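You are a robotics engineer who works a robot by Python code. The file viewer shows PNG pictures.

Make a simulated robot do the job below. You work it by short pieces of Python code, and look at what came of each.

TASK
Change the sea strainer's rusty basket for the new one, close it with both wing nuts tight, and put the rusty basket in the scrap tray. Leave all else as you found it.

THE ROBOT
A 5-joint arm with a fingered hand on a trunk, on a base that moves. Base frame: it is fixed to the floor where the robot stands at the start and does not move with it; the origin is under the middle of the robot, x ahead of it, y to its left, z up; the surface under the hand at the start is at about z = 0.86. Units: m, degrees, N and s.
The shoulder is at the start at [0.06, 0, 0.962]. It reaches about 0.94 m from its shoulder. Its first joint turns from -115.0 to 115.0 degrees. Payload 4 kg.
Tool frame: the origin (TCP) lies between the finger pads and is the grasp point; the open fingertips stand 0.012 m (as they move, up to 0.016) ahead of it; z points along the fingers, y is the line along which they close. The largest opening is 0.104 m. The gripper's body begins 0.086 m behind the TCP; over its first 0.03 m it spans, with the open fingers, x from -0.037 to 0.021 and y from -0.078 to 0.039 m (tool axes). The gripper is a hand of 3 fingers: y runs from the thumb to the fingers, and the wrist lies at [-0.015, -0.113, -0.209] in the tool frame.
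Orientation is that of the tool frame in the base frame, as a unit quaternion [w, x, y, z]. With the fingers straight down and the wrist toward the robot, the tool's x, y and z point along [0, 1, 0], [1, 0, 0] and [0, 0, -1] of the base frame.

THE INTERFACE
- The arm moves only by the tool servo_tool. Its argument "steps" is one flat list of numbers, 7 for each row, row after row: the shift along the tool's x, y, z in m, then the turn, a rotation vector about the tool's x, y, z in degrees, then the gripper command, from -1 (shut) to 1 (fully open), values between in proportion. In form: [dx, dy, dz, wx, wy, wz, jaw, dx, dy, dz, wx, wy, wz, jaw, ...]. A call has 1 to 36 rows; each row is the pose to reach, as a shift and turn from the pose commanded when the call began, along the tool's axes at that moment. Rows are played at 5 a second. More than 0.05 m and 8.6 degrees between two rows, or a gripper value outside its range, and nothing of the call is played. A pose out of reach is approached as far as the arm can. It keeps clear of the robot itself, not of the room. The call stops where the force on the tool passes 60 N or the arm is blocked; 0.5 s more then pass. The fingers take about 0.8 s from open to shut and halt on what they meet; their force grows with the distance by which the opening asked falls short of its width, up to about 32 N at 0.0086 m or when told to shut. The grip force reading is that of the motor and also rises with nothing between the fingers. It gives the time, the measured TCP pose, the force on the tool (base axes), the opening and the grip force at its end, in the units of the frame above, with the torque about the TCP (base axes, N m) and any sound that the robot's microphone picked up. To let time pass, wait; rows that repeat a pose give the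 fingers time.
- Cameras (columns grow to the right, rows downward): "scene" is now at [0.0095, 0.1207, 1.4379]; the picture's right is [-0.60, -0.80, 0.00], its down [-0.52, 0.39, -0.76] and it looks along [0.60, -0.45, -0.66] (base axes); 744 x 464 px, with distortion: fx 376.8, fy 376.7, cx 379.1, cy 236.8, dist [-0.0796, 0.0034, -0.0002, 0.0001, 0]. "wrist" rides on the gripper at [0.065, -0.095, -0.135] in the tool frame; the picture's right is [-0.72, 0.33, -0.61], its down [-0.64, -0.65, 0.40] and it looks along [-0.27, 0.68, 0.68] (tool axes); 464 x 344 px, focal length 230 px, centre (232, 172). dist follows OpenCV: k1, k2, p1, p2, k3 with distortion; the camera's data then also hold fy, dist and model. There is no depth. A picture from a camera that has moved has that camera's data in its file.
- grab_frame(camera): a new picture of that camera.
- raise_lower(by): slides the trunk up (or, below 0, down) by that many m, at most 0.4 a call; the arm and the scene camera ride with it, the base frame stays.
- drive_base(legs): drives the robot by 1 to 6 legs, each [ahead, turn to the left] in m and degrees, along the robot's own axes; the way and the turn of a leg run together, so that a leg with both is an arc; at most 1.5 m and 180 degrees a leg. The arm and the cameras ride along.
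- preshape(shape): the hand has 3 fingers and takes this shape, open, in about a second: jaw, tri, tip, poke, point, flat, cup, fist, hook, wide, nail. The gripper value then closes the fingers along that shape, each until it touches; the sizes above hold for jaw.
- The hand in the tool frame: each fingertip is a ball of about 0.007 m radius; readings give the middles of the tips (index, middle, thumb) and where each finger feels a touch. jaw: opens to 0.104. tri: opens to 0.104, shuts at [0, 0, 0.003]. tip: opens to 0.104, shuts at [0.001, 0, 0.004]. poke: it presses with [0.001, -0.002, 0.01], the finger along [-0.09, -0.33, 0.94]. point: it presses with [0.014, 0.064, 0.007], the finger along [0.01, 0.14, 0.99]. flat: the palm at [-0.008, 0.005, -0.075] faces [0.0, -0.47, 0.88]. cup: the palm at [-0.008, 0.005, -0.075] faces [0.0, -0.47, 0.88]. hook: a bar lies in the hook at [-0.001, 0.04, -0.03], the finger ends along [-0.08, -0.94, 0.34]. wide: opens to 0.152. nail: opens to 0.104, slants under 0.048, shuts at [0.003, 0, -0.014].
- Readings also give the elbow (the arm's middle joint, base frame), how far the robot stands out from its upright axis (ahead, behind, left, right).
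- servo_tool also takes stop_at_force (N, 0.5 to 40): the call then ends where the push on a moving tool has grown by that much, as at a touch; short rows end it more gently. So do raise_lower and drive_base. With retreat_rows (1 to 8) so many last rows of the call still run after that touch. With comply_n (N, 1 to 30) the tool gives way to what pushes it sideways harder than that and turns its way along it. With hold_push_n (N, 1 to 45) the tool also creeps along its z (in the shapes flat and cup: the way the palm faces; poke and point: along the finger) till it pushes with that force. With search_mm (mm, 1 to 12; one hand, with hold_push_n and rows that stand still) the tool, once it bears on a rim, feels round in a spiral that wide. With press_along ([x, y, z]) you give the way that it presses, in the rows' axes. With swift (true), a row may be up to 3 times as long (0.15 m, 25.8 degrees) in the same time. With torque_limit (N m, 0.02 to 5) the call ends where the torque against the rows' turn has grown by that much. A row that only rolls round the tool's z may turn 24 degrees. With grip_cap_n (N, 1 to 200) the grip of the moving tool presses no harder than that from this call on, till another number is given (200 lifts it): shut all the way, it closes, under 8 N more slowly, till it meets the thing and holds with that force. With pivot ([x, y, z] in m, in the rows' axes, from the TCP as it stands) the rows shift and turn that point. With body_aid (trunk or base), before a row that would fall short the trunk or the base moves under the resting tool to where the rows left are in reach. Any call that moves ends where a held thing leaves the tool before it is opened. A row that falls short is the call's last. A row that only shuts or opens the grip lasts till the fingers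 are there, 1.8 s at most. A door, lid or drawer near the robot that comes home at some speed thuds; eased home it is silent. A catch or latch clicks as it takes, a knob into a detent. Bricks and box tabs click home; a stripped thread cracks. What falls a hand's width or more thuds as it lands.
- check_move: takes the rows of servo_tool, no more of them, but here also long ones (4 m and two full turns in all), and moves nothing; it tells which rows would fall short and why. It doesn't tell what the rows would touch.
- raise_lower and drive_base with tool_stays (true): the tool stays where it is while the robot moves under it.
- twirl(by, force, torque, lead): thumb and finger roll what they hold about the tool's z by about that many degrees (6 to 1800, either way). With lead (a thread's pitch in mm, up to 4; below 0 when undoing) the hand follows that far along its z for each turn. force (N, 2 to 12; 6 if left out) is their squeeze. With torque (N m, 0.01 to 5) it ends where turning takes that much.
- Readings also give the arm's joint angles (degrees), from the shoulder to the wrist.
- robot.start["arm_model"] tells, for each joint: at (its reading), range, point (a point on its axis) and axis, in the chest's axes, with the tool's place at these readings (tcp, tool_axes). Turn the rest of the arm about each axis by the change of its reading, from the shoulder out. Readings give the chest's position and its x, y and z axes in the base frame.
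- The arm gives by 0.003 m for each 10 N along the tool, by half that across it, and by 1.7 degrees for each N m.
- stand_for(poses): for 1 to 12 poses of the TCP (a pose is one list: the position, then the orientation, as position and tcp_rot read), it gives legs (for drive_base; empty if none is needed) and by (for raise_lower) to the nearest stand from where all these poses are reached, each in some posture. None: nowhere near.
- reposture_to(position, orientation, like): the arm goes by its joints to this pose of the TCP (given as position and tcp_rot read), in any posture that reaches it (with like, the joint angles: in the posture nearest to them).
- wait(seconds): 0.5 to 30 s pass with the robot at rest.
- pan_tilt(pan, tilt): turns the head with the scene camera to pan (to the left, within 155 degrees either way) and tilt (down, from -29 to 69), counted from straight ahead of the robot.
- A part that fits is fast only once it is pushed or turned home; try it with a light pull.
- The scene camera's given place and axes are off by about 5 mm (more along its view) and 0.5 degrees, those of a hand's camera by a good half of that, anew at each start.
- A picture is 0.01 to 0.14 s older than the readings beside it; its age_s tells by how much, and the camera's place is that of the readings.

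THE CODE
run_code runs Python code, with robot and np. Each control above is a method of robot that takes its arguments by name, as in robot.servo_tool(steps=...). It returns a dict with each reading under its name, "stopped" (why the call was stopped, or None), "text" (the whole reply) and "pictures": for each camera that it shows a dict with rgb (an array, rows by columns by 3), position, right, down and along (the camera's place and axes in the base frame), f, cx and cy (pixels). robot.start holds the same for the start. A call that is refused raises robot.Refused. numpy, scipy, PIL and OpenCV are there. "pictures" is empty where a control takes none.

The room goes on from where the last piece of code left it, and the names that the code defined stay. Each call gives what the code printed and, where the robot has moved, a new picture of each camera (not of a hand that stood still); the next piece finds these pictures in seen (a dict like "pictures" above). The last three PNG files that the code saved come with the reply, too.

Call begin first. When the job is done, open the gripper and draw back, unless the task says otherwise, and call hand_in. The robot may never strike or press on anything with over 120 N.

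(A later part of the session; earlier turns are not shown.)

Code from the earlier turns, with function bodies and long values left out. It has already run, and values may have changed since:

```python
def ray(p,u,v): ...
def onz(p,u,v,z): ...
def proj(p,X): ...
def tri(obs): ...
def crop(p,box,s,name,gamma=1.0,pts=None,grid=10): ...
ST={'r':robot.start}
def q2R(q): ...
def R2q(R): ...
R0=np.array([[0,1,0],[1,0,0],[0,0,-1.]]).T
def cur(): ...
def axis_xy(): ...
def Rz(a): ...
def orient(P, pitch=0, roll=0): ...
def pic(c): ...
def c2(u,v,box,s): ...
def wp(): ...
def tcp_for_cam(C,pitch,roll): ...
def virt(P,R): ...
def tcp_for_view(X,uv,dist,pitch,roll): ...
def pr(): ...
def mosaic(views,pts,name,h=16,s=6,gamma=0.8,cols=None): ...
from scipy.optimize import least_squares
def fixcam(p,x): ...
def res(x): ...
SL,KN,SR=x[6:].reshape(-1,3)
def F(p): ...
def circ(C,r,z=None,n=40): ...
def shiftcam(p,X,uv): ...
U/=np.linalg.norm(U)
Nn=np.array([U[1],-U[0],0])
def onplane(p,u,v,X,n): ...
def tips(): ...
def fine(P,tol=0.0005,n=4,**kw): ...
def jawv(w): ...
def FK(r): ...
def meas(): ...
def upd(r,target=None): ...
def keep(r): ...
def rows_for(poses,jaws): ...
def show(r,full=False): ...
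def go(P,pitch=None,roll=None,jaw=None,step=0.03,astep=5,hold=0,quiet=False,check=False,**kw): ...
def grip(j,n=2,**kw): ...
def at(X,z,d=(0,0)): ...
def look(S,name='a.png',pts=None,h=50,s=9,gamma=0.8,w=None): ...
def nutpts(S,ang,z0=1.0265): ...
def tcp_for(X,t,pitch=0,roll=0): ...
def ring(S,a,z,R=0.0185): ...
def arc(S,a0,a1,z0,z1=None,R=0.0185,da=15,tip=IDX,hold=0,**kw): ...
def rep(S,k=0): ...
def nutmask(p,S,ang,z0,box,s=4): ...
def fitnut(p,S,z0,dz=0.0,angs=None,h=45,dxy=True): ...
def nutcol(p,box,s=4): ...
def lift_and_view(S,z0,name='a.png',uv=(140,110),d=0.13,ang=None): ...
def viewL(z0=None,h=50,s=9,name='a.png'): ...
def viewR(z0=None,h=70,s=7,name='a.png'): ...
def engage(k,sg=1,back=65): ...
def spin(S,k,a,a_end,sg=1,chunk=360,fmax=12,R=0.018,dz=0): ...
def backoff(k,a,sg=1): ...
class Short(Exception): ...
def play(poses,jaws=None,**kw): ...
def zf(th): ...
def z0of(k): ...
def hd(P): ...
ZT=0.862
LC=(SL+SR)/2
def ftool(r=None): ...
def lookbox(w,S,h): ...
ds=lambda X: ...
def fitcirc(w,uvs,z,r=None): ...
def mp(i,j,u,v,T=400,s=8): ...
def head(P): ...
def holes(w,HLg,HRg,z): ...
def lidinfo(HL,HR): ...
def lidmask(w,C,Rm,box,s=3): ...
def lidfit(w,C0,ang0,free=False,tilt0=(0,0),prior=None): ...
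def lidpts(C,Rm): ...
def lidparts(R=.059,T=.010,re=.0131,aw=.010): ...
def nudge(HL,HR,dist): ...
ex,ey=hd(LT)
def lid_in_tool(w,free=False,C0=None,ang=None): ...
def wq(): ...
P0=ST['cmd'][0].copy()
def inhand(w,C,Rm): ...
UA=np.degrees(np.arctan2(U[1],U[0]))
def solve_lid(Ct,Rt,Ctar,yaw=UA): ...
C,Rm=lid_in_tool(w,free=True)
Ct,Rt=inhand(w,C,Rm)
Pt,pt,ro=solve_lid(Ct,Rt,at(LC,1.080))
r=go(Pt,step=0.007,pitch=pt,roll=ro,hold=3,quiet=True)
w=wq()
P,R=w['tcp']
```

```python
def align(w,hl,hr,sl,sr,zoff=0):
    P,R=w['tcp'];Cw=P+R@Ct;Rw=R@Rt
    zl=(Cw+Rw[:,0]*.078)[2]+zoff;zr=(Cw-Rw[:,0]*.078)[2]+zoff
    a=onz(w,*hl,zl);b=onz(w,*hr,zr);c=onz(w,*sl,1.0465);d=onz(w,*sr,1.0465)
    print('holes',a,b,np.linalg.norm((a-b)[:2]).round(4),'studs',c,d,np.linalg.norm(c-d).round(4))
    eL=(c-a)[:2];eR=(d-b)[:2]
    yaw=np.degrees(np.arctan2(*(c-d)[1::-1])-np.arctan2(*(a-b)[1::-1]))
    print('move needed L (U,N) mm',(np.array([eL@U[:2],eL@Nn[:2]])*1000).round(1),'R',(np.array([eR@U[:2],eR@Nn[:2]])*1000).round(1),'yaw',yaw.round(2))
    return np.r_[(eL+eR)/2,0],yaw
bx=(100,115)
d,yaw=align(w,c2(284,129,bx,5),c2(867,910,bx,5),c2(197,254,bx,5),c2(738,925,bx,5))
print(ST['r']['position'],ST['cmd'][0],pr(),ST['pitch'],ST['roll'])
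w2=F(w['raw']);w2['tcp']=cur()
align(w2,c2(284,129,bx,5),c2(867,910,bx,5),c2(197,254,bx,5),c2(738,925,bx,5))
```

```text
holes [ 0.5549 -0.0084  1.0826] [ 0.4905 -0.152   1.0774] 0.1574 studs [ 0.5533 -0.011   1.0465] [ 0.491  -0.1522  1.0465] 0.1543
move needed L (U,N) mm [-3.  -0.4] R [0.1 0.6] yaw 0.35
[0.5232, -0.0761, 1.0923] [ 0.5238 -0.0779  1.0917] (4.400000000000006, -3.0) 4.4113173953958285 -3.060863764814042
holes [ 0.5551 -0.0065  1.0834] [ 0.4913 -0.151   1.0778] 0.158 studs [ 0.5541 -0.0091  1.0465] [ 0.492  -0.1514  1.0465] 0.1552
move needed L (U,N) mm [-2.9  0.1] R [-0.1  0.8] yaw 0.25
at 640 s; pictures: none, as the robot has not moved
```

```python
r=go(ST['cmd'][0]+[0.0011,-0.0027,-0.019],step=0.003,hold=3,stop_at_force=3);print(r['fingertips'])
w=wq();P,R=w['tcp']
pts=np.vstack([lidpts(P+R@Ct,R@Rt)[80:112]]+[circ(S,.004,z,n=12) for S in(SL,SR) for z in (1.0465,1.0135)])
crop(w,(115,115,185,190),14,'a.png',0.7,grid=10,pts=pts)
crop(w,(225,265,295,330),14,'b.png',0.7,grid=10,pts=pts)
s=pic('scene');u,v=proj(s,at(LC,1.04))[0].astype(int);crop(s,(u-55,v-30,u+55,v+35),11,'c.png',0.7)
```

```text
stopped: None clock=641.8 position=[0.5247, -0.079, 1.074] ft_force=[0.6, 0.1, -7.4] torque=[0.0, 0.01, -0.01] grip_width=0.0147 gripper_force=14.2
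    {'mean force': [-0.24, -0.1, -7.03], 'touch': [[0.0077, 0.0103, -0.0002], [-0.0072, 0.01, 0.004], [0.0002, -0.013, -0.0019]]}
[[0.0085, 0.0123, 0.0043], [-0.01, 0.0122, 0.0028], [0.0009, -0.0173, 0.0035]]
at 642 s; pictures: scene, wrist, a.png, b.png, c.png
```

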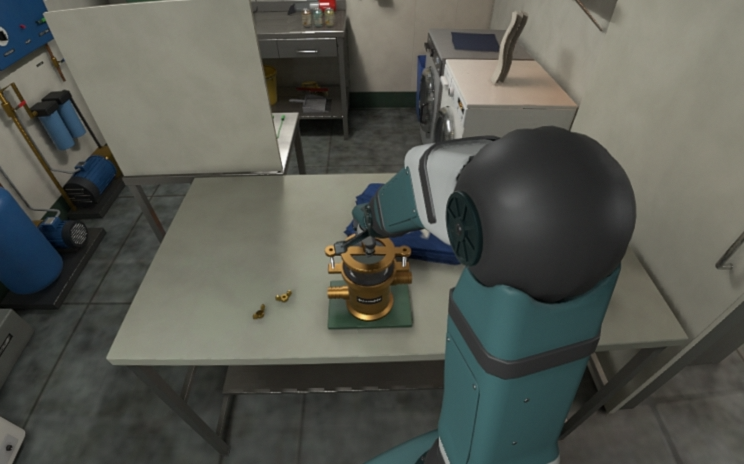

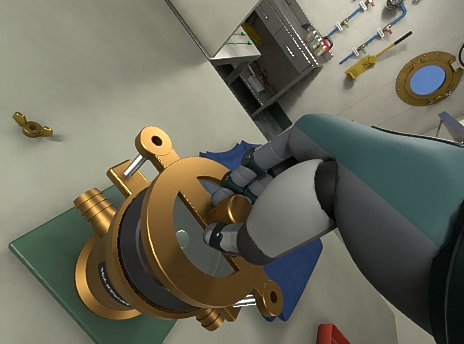

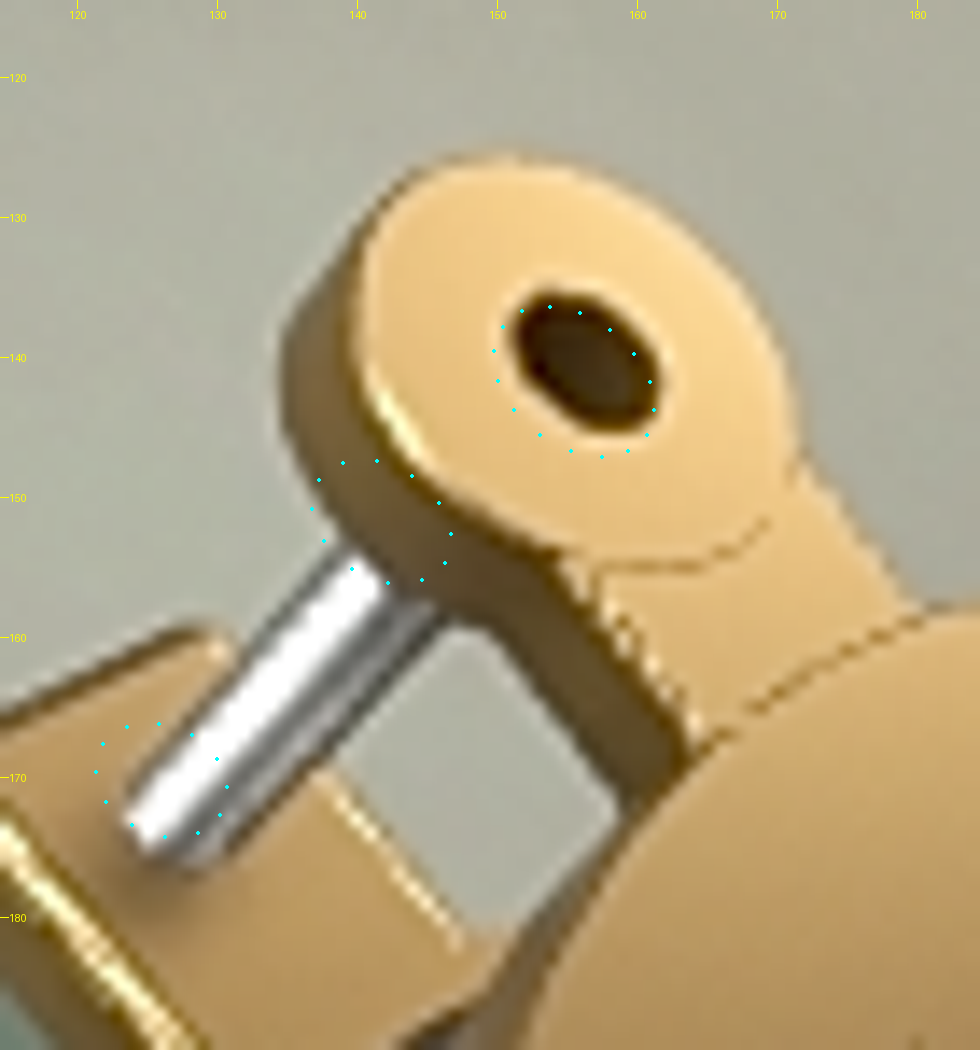

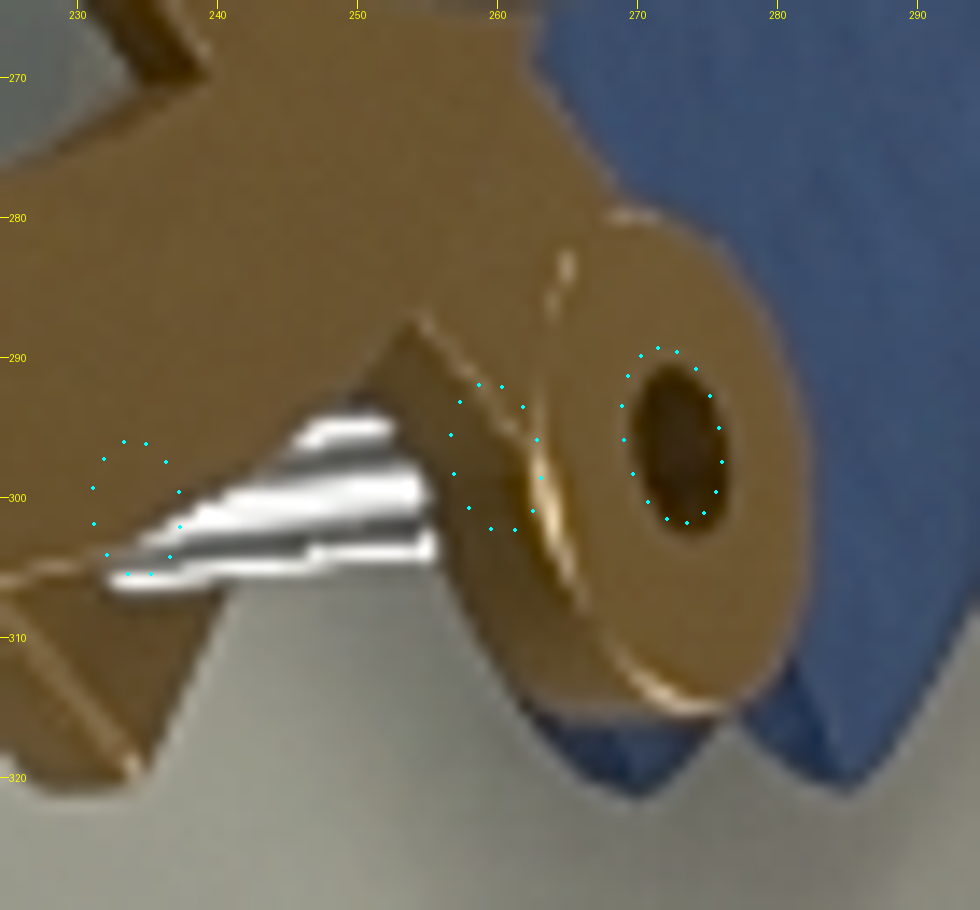

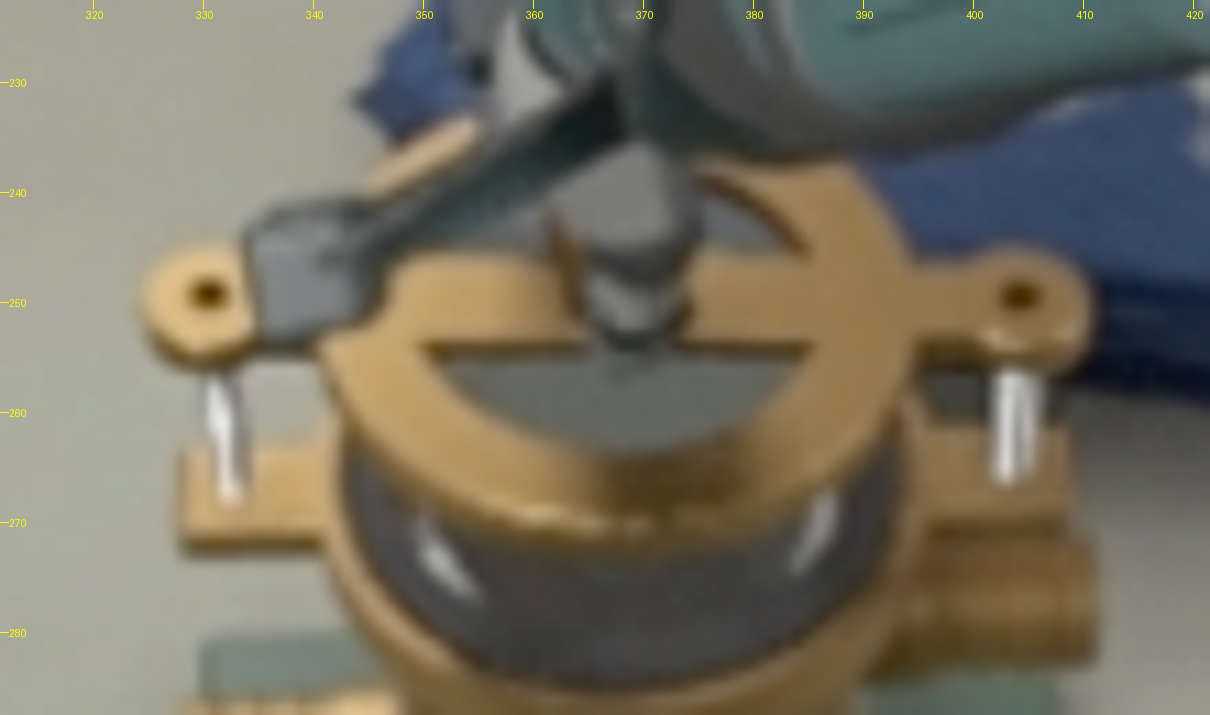

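```python
r=go(ST['cmd'][0]+[0,0,-0.018],step=0.001,hold=3,stop_at_force=3);print(r['fingertips'])
w=wq();crop(w,(100,115,310,330),5,'a.png',0.7,grid=10)
```

```text
stopped: stopped in row 13: the force on the tool changed by as much as was asked; the commanded pose now lies on the row's line, as far along as the tool got clock=645.0 position=[0.5235, -0.0796, 1.0627] ft_force=[-0.4, -0.2, -7.2] torque=[-0.01, 0.0, 0.07] grip_width=0.0147 gripper_force=13.8
    {'touch': [[0.0061, 0.0101, -0.001], [-0.0072, 0.0103, 0.004], [0.0001, -0.0127, -0.001]], 'stopped in row 13': "the force on the tool changed by as much as was asked; the commanded pose now lies on the row's line, as far along as the tool got"}
[[0.0099, 0.0107, 0.0046], [-0.01, 0.0122, 0.0028], [0.0001, -0.0172, 0.0031]]
at 645 s; pictures: scene, wrist, a.png
```

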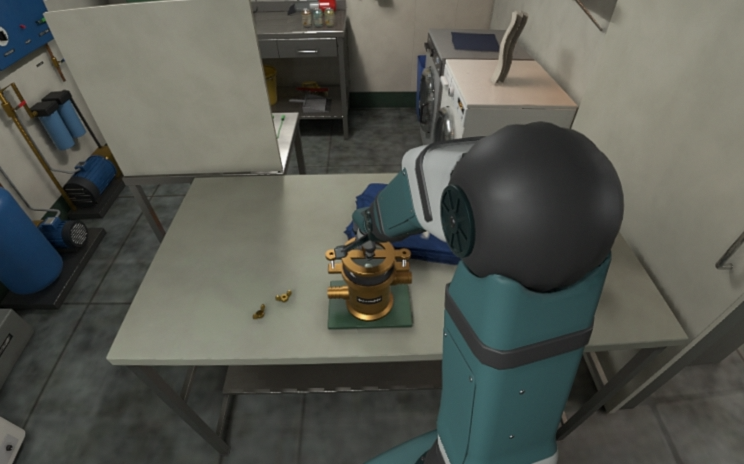

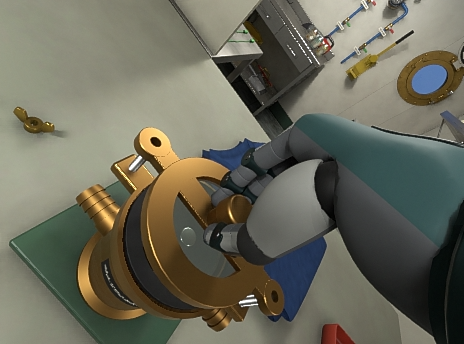

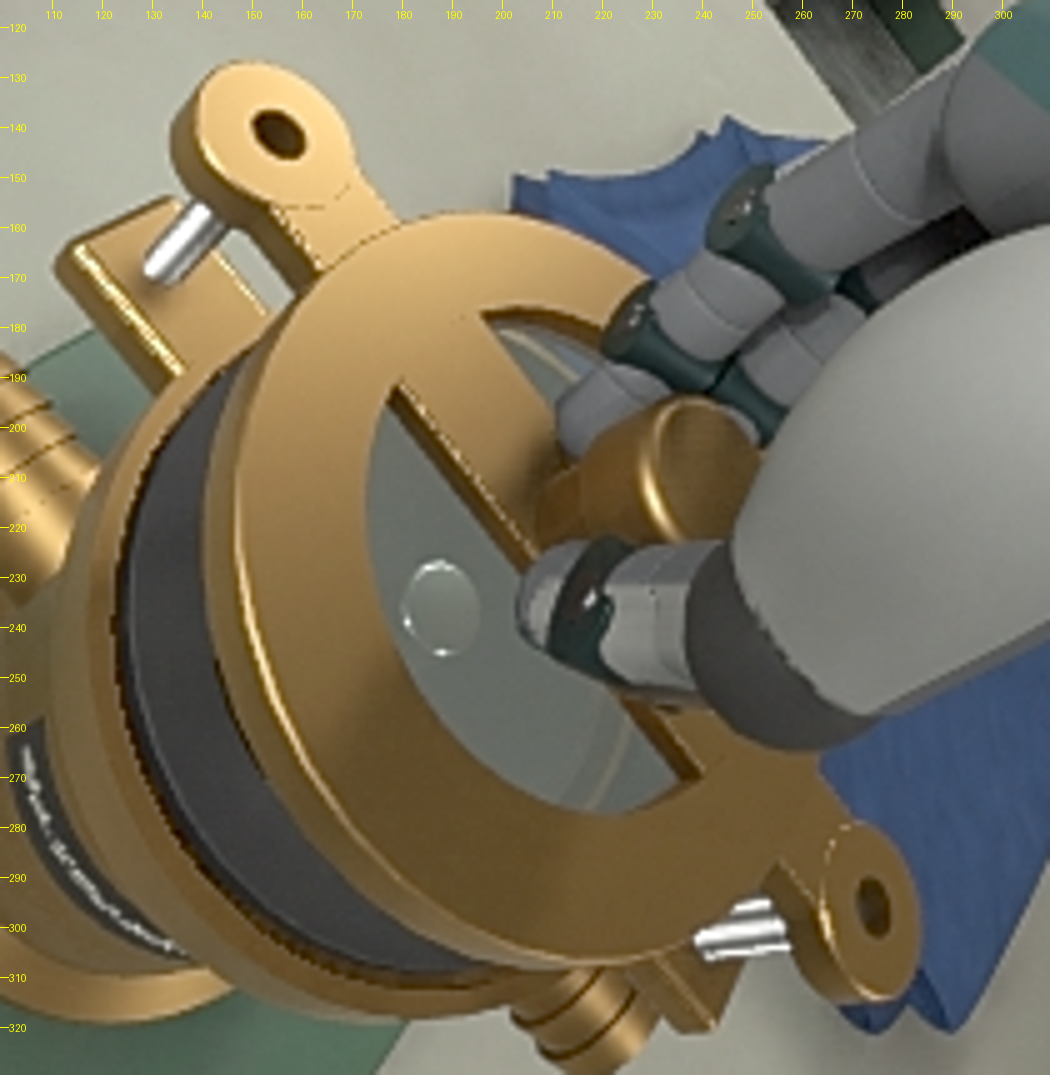

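```python
for k in range(7):
    r=go(ST['cmd'][0]+[0,0,-0.002],step=0.001,hold=3,quiet=True)
    print(r['position'],r['mean force'],r['torque'],r['fingertips'])
    if r['mean force'][2]>-3.5 or np.hypot(*r['mean force'][:2])>3: break
w=wq();crop(w,(100,115,310,330),5,'a.png',0.7,grid=10)
```

```text
[0.5243, -0.0789, 1.0629] [-0.83, -1.62, -6.73] [-0.01, 0.02, 0.06] [[0.0099, 0.0107, 0.0046], [-0.01, 0.0122, 0.0028], [0.0001, -0.0172, 0.0031]]
[0.5238, -0.0792, 1.0612] [-0.21, -1.62, -6.9] [0.0, -0.03, 0.02] [[0.0099, 0.0107, 0.0046], [-0.01, 0.0122, 0.0028], [0.0001, -0.0172, 0.0031]]
[0.5239, -0.0788, 1.0592] [-0.24, -0.91, -6.38] [-0.02, -0.07, 0.03] [[0.0099, 0.0107, 0.0046], [-0.01, 0.0122, 0.0028], [0.0001, -0.0172, 0.0031]]
[0.5249, -0.079, 1.0566] [-0.11, -1.34, -6.58] [0.01, 0.04, 0.01] [[0.0099, 0.0107, 0.0046], [-0.01, 0.0122, 0.0028], [0.0001, -0.0172, 0.0031]]
[0.5237, -0.0785, 1.0534] [0.17, -1.66, -6.43] [-0.02, 0.02, 0.01] [[0.0099, 0.0107, 0.0046], [-0.01, 0.0122, 0.0028], [0.0001, -0.0172, 0.0031]]
[0.5227, -0.0781, 1.0528] [0.37, -1.65, -6.23] [-0.01, -0.03, 0.06] [[0.0099, 0.0107, 0.0046], [-0.01, 0.0122, 0.0028], [0.0001, -0.0172, 0.0031]]
[0.5227, -0.0769, 1.0505] [0.01, -1.17, -6.47] [-0.04, 0.0, 0.03] [[0.0099, 0.0107, 0.0046], [-0.01, 0.0122, 0.0028], [0.0001, -0.0172, 0.0031]]
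at 655 s; pictures: scene, wrist, a.png
```

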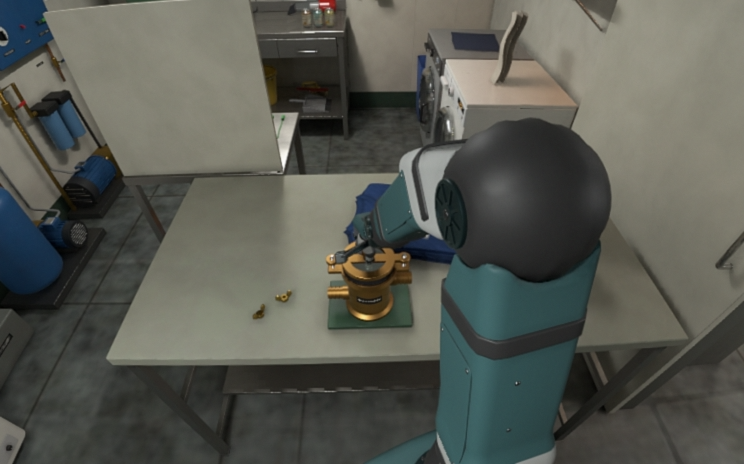

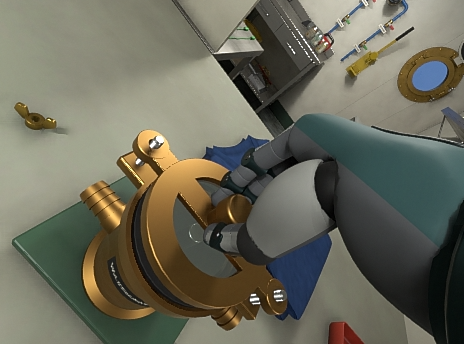

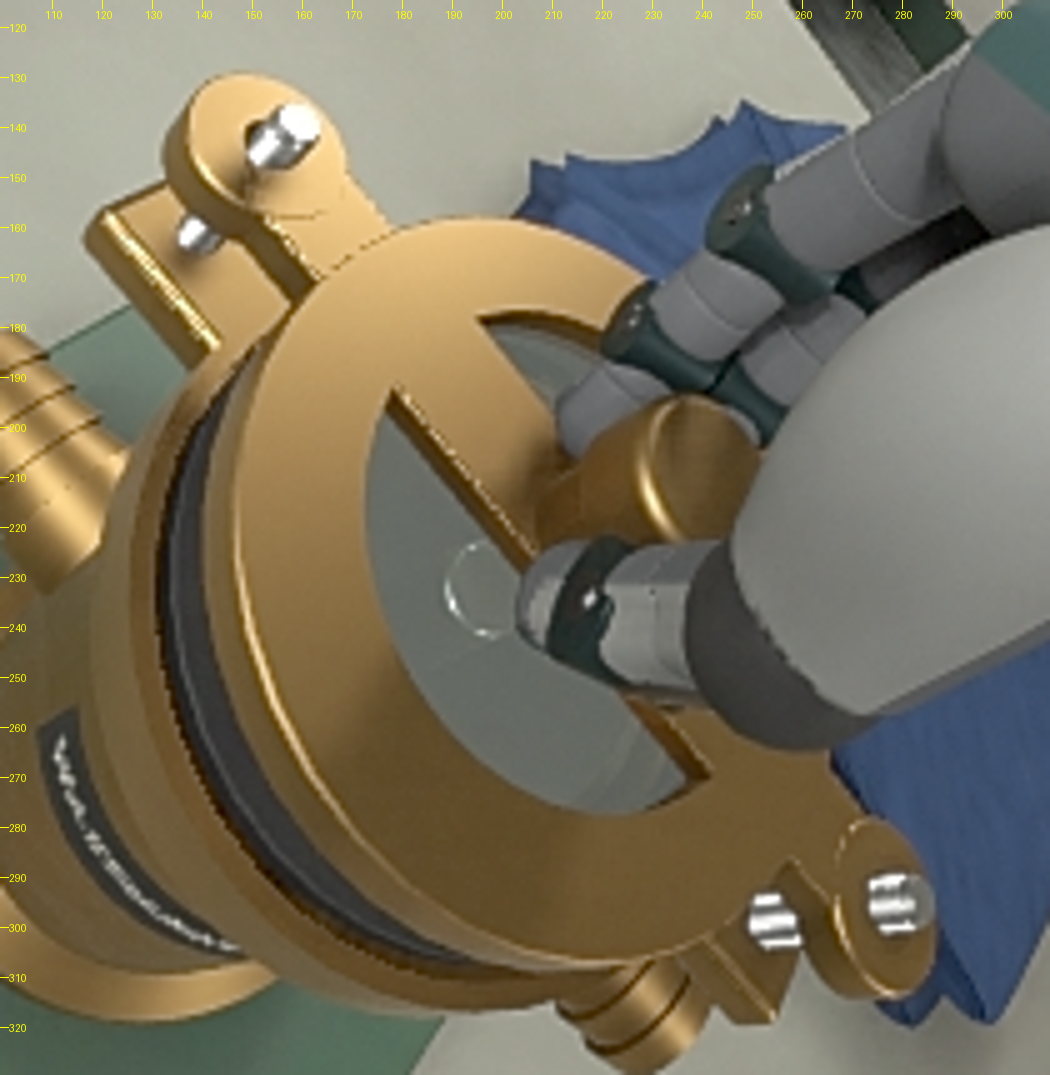

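```python
r=go(ST['cmd'][0]+[-0.0003,-0.0013,-0.003],step=0.001,hold=2,quiet=True)
for k in range(9):
    r=go(ST['cmd'][0]+[0,0,-0.0018],step=0.001,hold=3,quiet=True)
    print(r['position'],r['mean force'],r['torque'])
    if r['mean force'][2]>-1.5 or np.hypot(*r['mean force'][:2])>4: break
w=wq();crop(w,(100,115,310,330),5,'a.png',0.7,grid=10)
```

```text
[0.5224, -0.0786, 1.0448] [-1.11, -0.12, -7.03] [0.01, 0.02, 0.05]
[0.5229, -0.0803, 1.0433] [-0.97, -0.38, -6.54] [0.0, 0.0, 0.06]
[0.5224, -0.0794, 1.0431] [-1.29, -1.51, -6.5] [0.04, 0.02, 0.04]
[0.524, -0.0788, 1.041] [-0.86, -0.82, -6.55] [-0.01, 0.01, 0.05]
[0.5248, -0.0794, 1.0388] [-1.97, -1.92, -5.64] [0.03, 0.02, 0.03]
[0.5223, -0.0785, 1.0359] [-0.22, 0.84, -4.51] [-0.04, -0.04, -0.01]
[0.5222, -0.0787, 1.0355] [-0.62, 0.68, -1.54] [-0.02, -0.05, 0.05]
[0.5233, -0.0785, 1.0363] [-0.42, 0.52, 1.77] [-0.06, -0.06, 0.04]
at 665 s; pictures: scene, wrist, a.png
```

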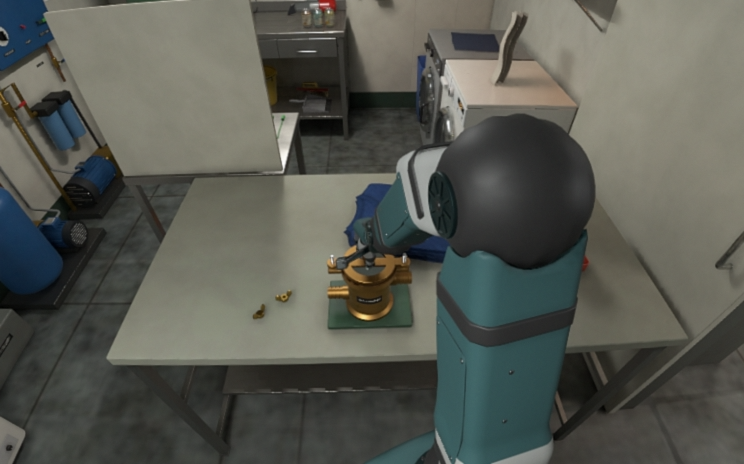

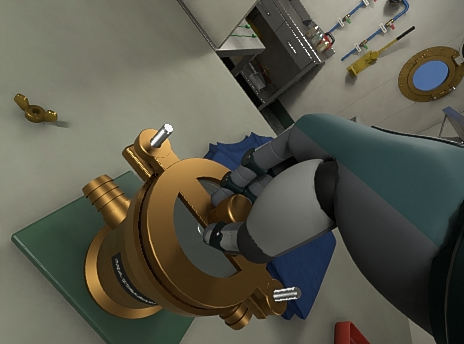

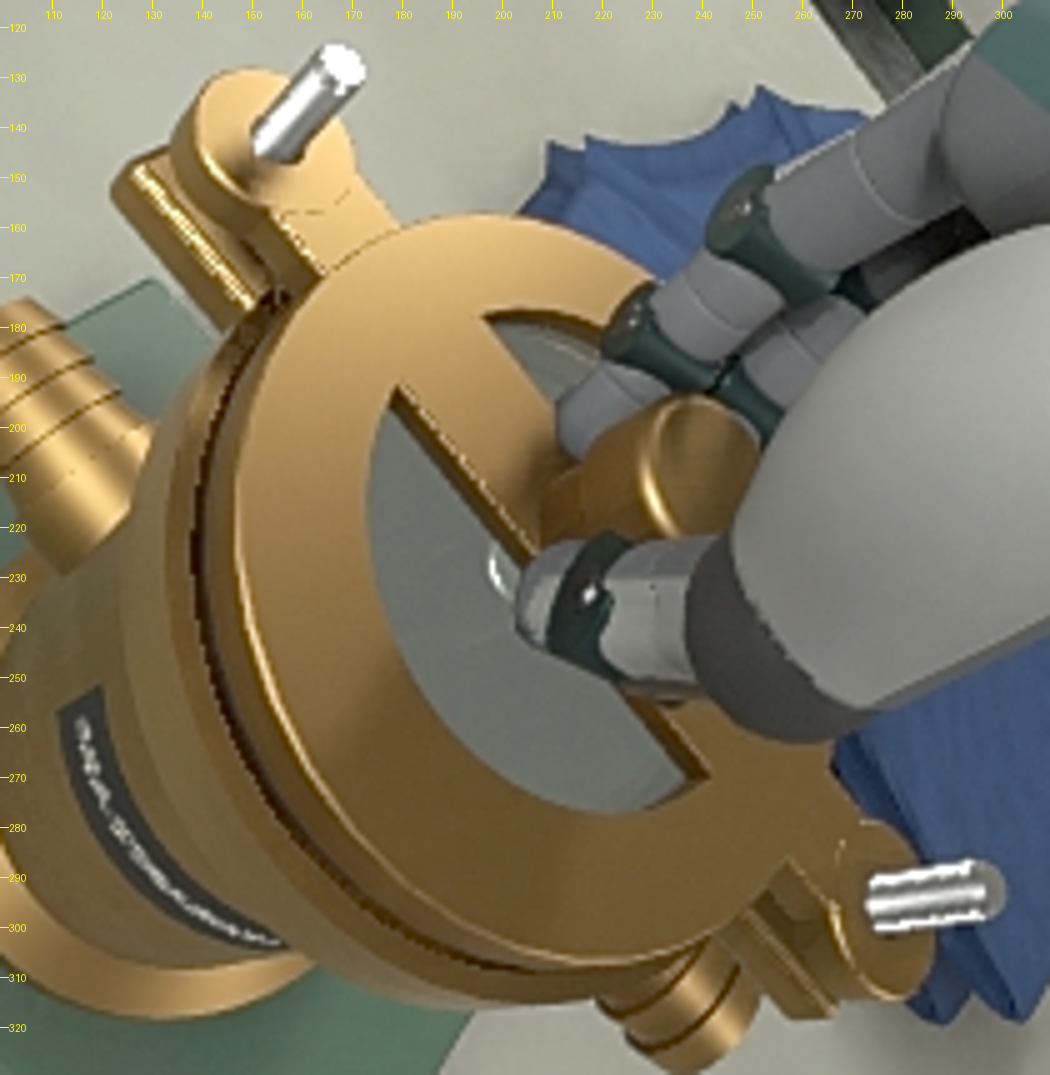

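```python
r=grip(jawv(0.045),n=4)
r=go(ST['cmd'][0]+[0,0,0.06],step=0.008,quiet=True,stop_at_force=4)
r=go([0.52,-0.09,1.11],pitch=0,roll=0,quiet=True)
r=keep(robot.preshape(shape='tip'));ST['jaw']=1.
def intool(u,v,zt):
    w0=F(virt(np.zeros(3),R0));X=onz(w0,u,v,-zt);return R0.T@X
print('earlier held nuts',intool(227,216.5,0)*1000,intool(225.5,216.5,0)*1000)
NP=np.array([0.6295,0.1075,ZT])
r=go(at(NP,1.10),jaw=jawv(0.04),quiet=True)
r=go(at(NP,0.90),quiet=True,hold=3)
w=wq();f=fitnut(w,NP,ZT);print(f)
look(at(NP,ZT+.01),pts=nutpts(at(NP,ZT+.01),f[0],ZT),w=w,h=35,s=13)
```

```text
stopped: None clock=668.3 position=[0.5226, -0.0822, 1.0364] ft_force=[0.3, 0.3, 0.1] torque=[-0.01, 0.02, 0.01] grip_width=0.0441 gripper_force=0.0
    {'mean force': [0.06, 0.17, -0.4]}
earlier held nuts [-2.4966 -0.0648  0.    ] [-1.3344 -0.9355  0.    ]
(np.float64(98.0), 1042, array([1.75, 0.25]))
at 678 s; pictures: scene, wrist, a.png
```

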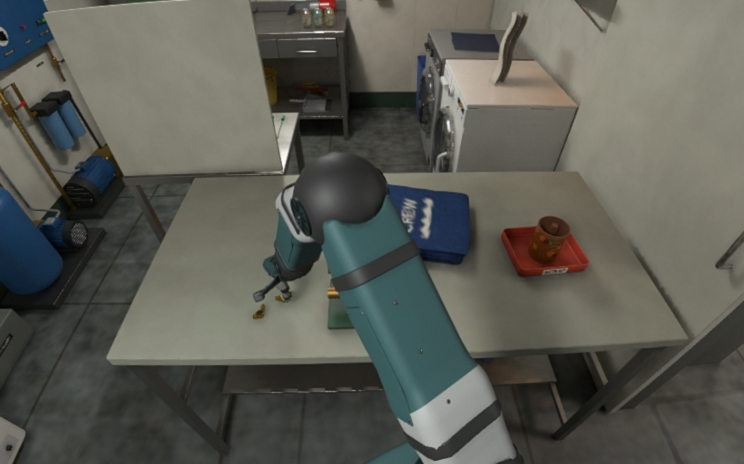

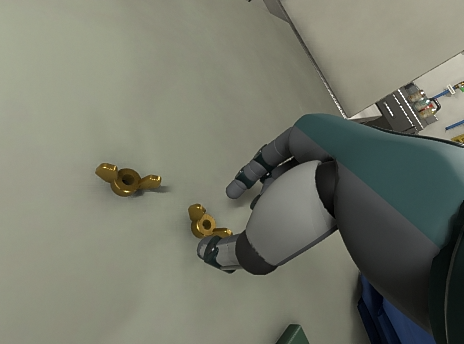

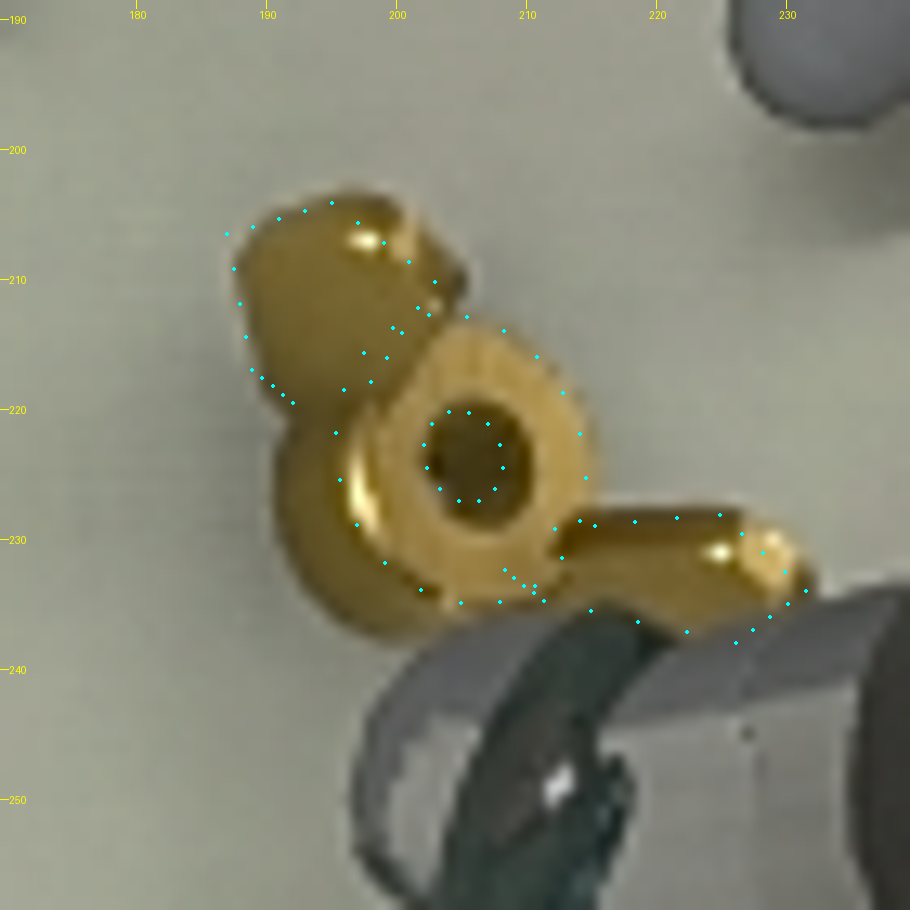

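```python
bx=lookbox(w,at(NP,ZT+.01),35);NP=onz(w,*c2(480,466,bx,13),ZT+.01);print(NP)
ex,ey=hd(NP)
r=go(at(NP,0.8738)+ex*0.0005+ey*0.0005,step=0.004,hold=3,stop_at_force=3)
w=wq();P,R=w['tcp']
crop(w,(195,180,265,250),13,'a.png',0.7,pts=np.vstack([circ(at(P,ZT+.01),.004,n=24),circ(at(P,ZT+.01),.0092,n=24)]))
```

```text
[0.6299 0.1062 0.872 ]
stopped: None clock=679.7 position=[0.6304, 0.1064, 0.8727] ft_force=[0.4, 0.2, -0.3] torque=[-0.03, 0.02, 0.04] grip_width=0.0406 gripper_force=0.0
    {'mean force': [-0.16, 0.14, -0.14]}
at 680 s; pictures: scene, wrist, a.png
```

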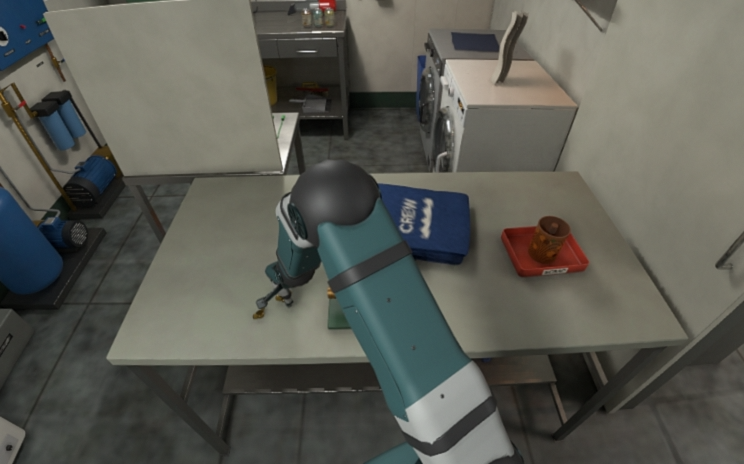

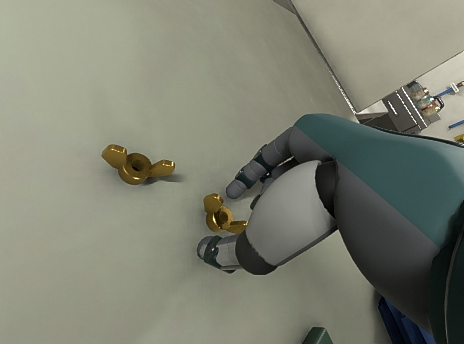

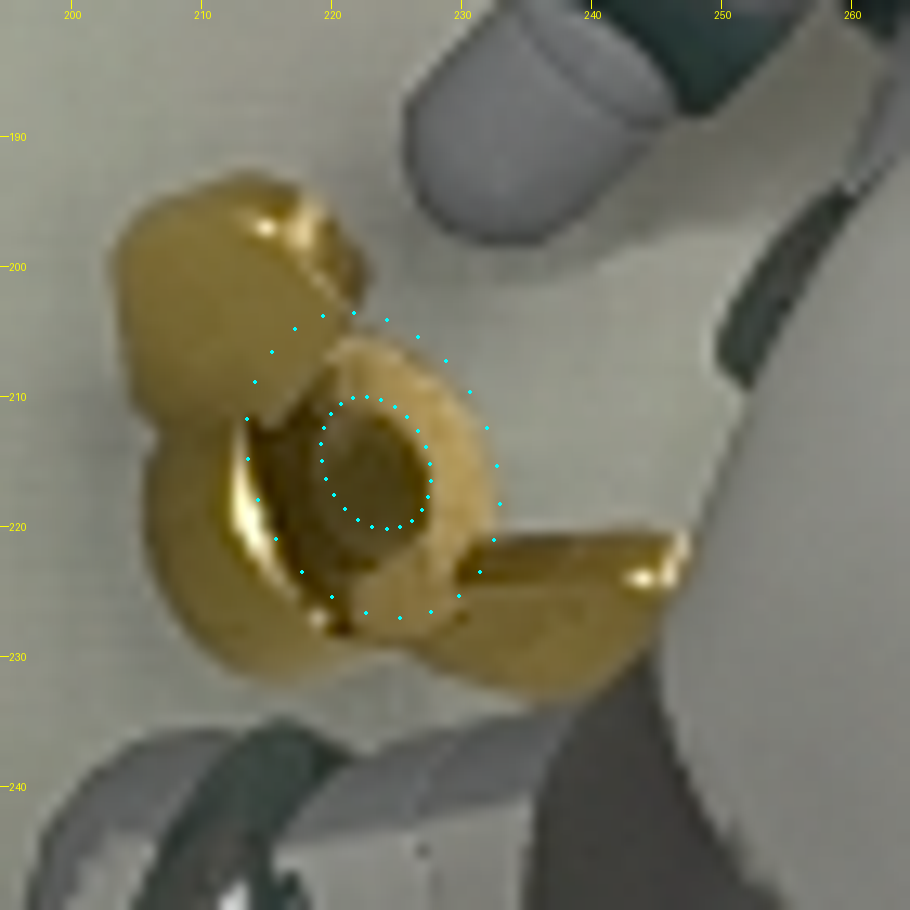

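```python
r=go(ST['cmd'][0]-ey*0.0008,hold=1,quiet=True)
r=grip(-1,n=7,grip_cap_n=6); print(r['fingertips'])
wG=wq()
r=go(ST['cmd'][0]+[0,0,0.03],step=0.003,hold=3);print(r['fingertips'])
w=wq()
crop(wG,(195,180,265,250),13,'a.png',0.7)
crop(w,(195,180,265,250),13,'b.png',0.7)
```

```text
stopped: None clock=683.0 position=[0.6299, 0.1076, 0.8736] ft_force=[0.6, 0.7, 0.3] torque=[-0.01, -0.01, 0.01] grip_width=0.0164 gripper_force=6.2
    {'mean force': [0.03, 0.0, 0.11], 'touch': [[-0.0006, 0.0076, 0.003], None, [-0.0011, -0.0117, 0.0024]]}
[[0.0011, 0.0119, 0.0036], [-0.0094, -0.0029, -0.0584], [0.0003, -0.0171, 0.0035]]
stopped: None clock=685.9 position=[0.6297, 0.1075, 0.9036] ft_force=[0.3, -0.9, -0.5] torque=[0.01, -0.01, -0.03] grip_width=0.0164 gripper_force=6.0
    {'mean force': [0.34, 0.27, -0.17], 'touch': [[-0.0004, 0.007, 0.0043], None, [-0.0009, -0.0116, 0.002]]}
[[0.0011, 0.0119, 0.0036], [-0.0082, -0.002, -0.0587], [0.0003, -0.0171, 0.0035]]
at 686 s; pictures: scene, wrist, a.png, b.png
```

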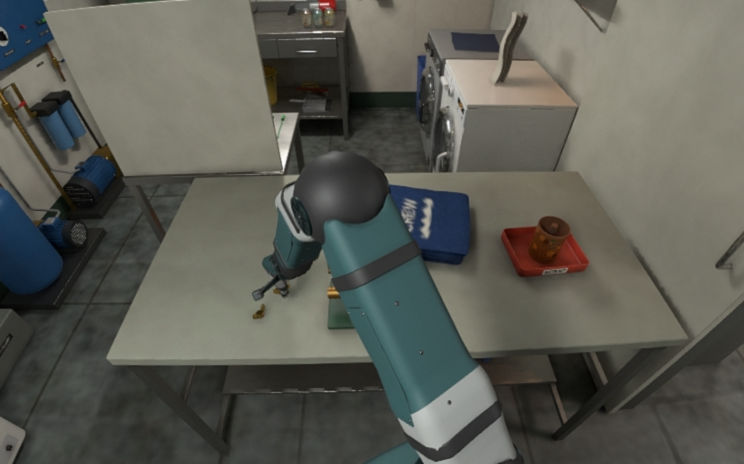

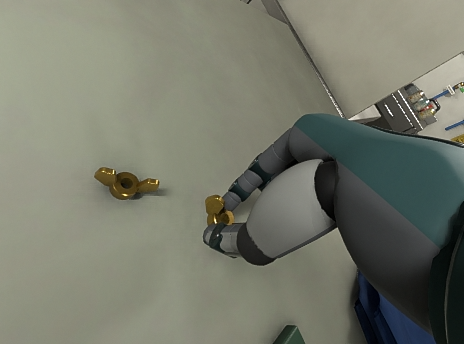

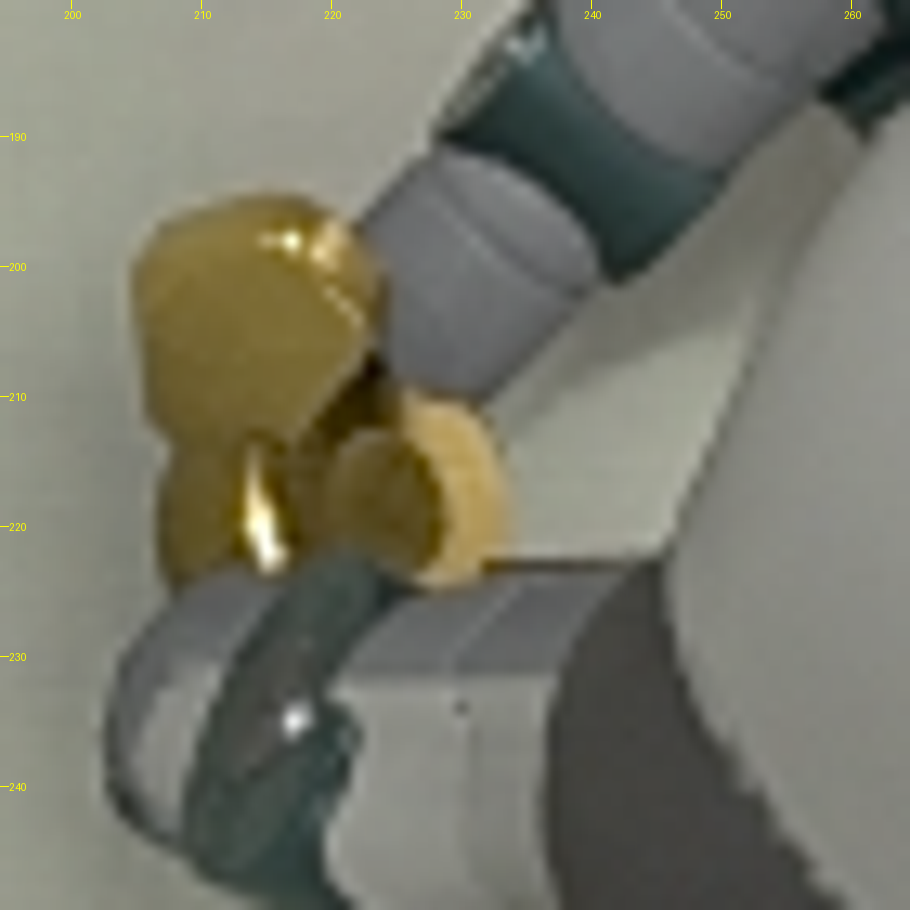

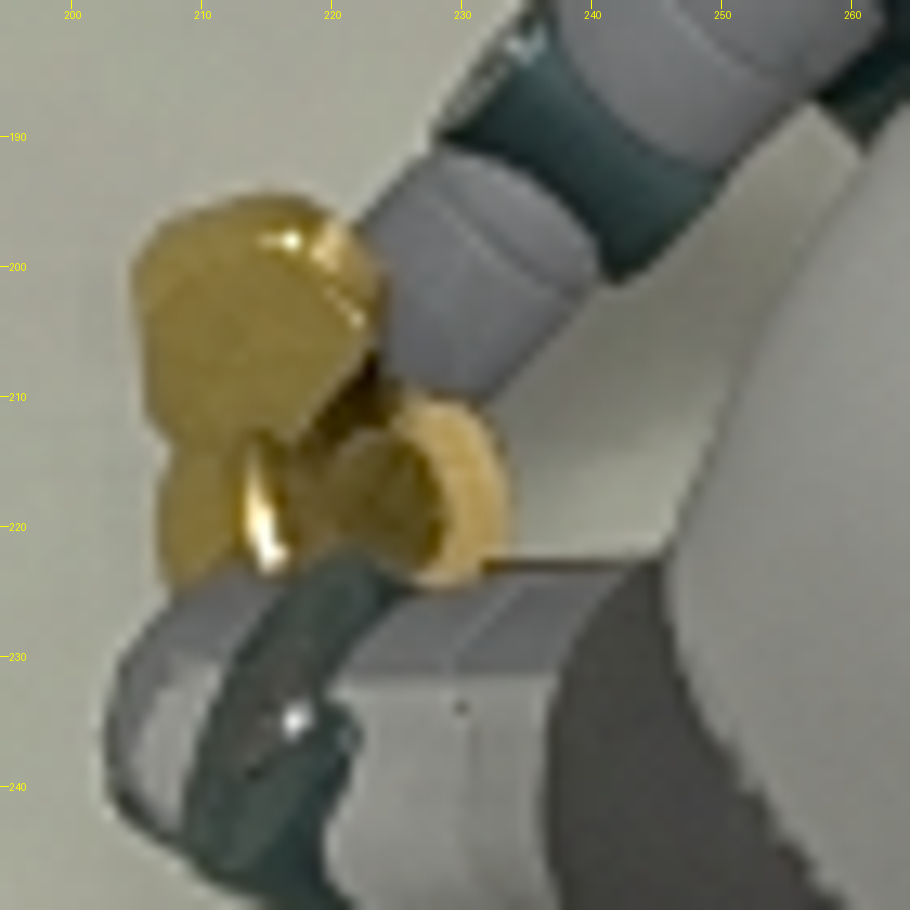

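```python
NT=intool(*c2(383,500,(195,180),13),0.0012);print(NT)
def over(S,z,NT):
    P=tcp_for(at(S,z),np.array([NT[0],NT[1],0]));return P
r=go(at(ST['cmd'][0],1.10),step=0.02,quiet=True)
r=go(over(SR,1.10,NT),step=0.02,quiet=True)
r=go(over(SR,1.078,NT),step=0.005,hold=3)
w=wq();P,R=w['tcp']
crop(w,(175,190,245,260),13,'a.png',0.7,pts=np.vstack([circ(SR,.003,1.0465,n=16),circ(SR,.004,1.0265,n=16),circ(SR,.013,1.0265,n=40)]))
```

```text
[-0.0012 -0.002   0.0012]
stopped: None clock=693.6 position=[0.492, -0.1499, 1.0785] ft_force=[-0.6, 0.5, -0.5] torque=[0.01, 0.01, -0.01] grip_width=0.0158 gripper_force=5.6
    {'mean force': [-0.24, -0.49, -0.18], 'touch': [[-0.0016, 0.0078, 0.004], None, [-0.0008, -0.0104, 0.0014]]}
at 694 s; pictures: scene, wrist, a.png
```

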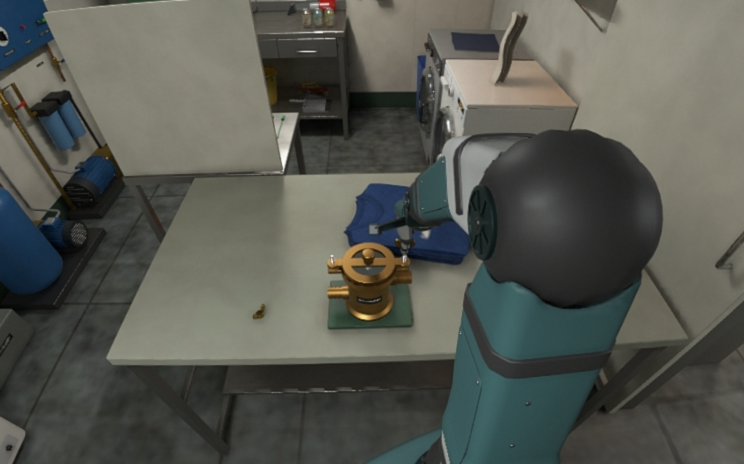

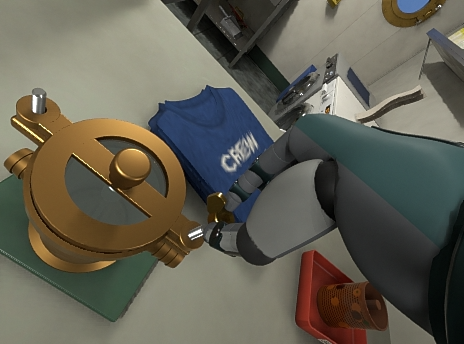

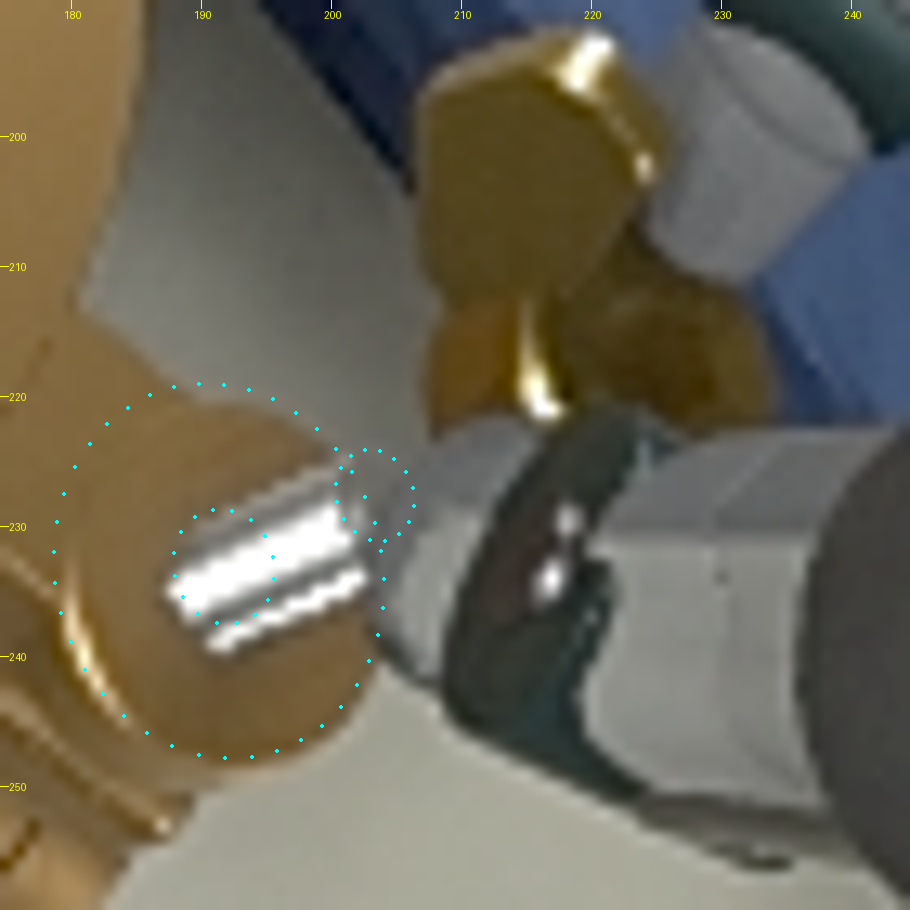

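```python
bx=(175,190)
NT=intool(*c2(657,355,bx,13),0.0012);STt=intool(*c2(222,587,bx,13),P[2]-1.0265);print(NT,STt)
d=R@(STt-NT);d[2]=0;print(d)
r=go(ST['cmd'][0]+d+[0,0,-0.012],step=0.003,hold=3,stop_at_force=2.5)
w=wq();P,R=w['tcp']
axis=np.array([P+R@np.array([NT[0],NT[1],z]) for z in np.linspace(0.0012,P[2]-1.0265,12)])
crop(w,(180,185,250,255),13,'a.png',0.7,pts=np.vstack([axis,circ(axis[0],.004,n=16),circ(axis[-1],.004,n=16)]))
```

```text
[-0.0017 -0.0006  0.0012] [-0.002  -0.003   0.0516]
[-0.0023  0.0006  0.    ]
stopped: None clock=695.4 position=[0.4901, -0.1505, 1.0657] ft_force=[0.9, -0.8, 0.1] torque=[0.02, -0.01, 0.01] grip_width=0.0158 gripper_force=5.7
    {'mean force': [0.43, 0.01, -0.39], 'touch': [[-0.001, 0.0082, 0.0036], None, [-0.0013, -0.0099, 0.0013]]}
at 695 s; pictures: scene, wrist, a.png
```

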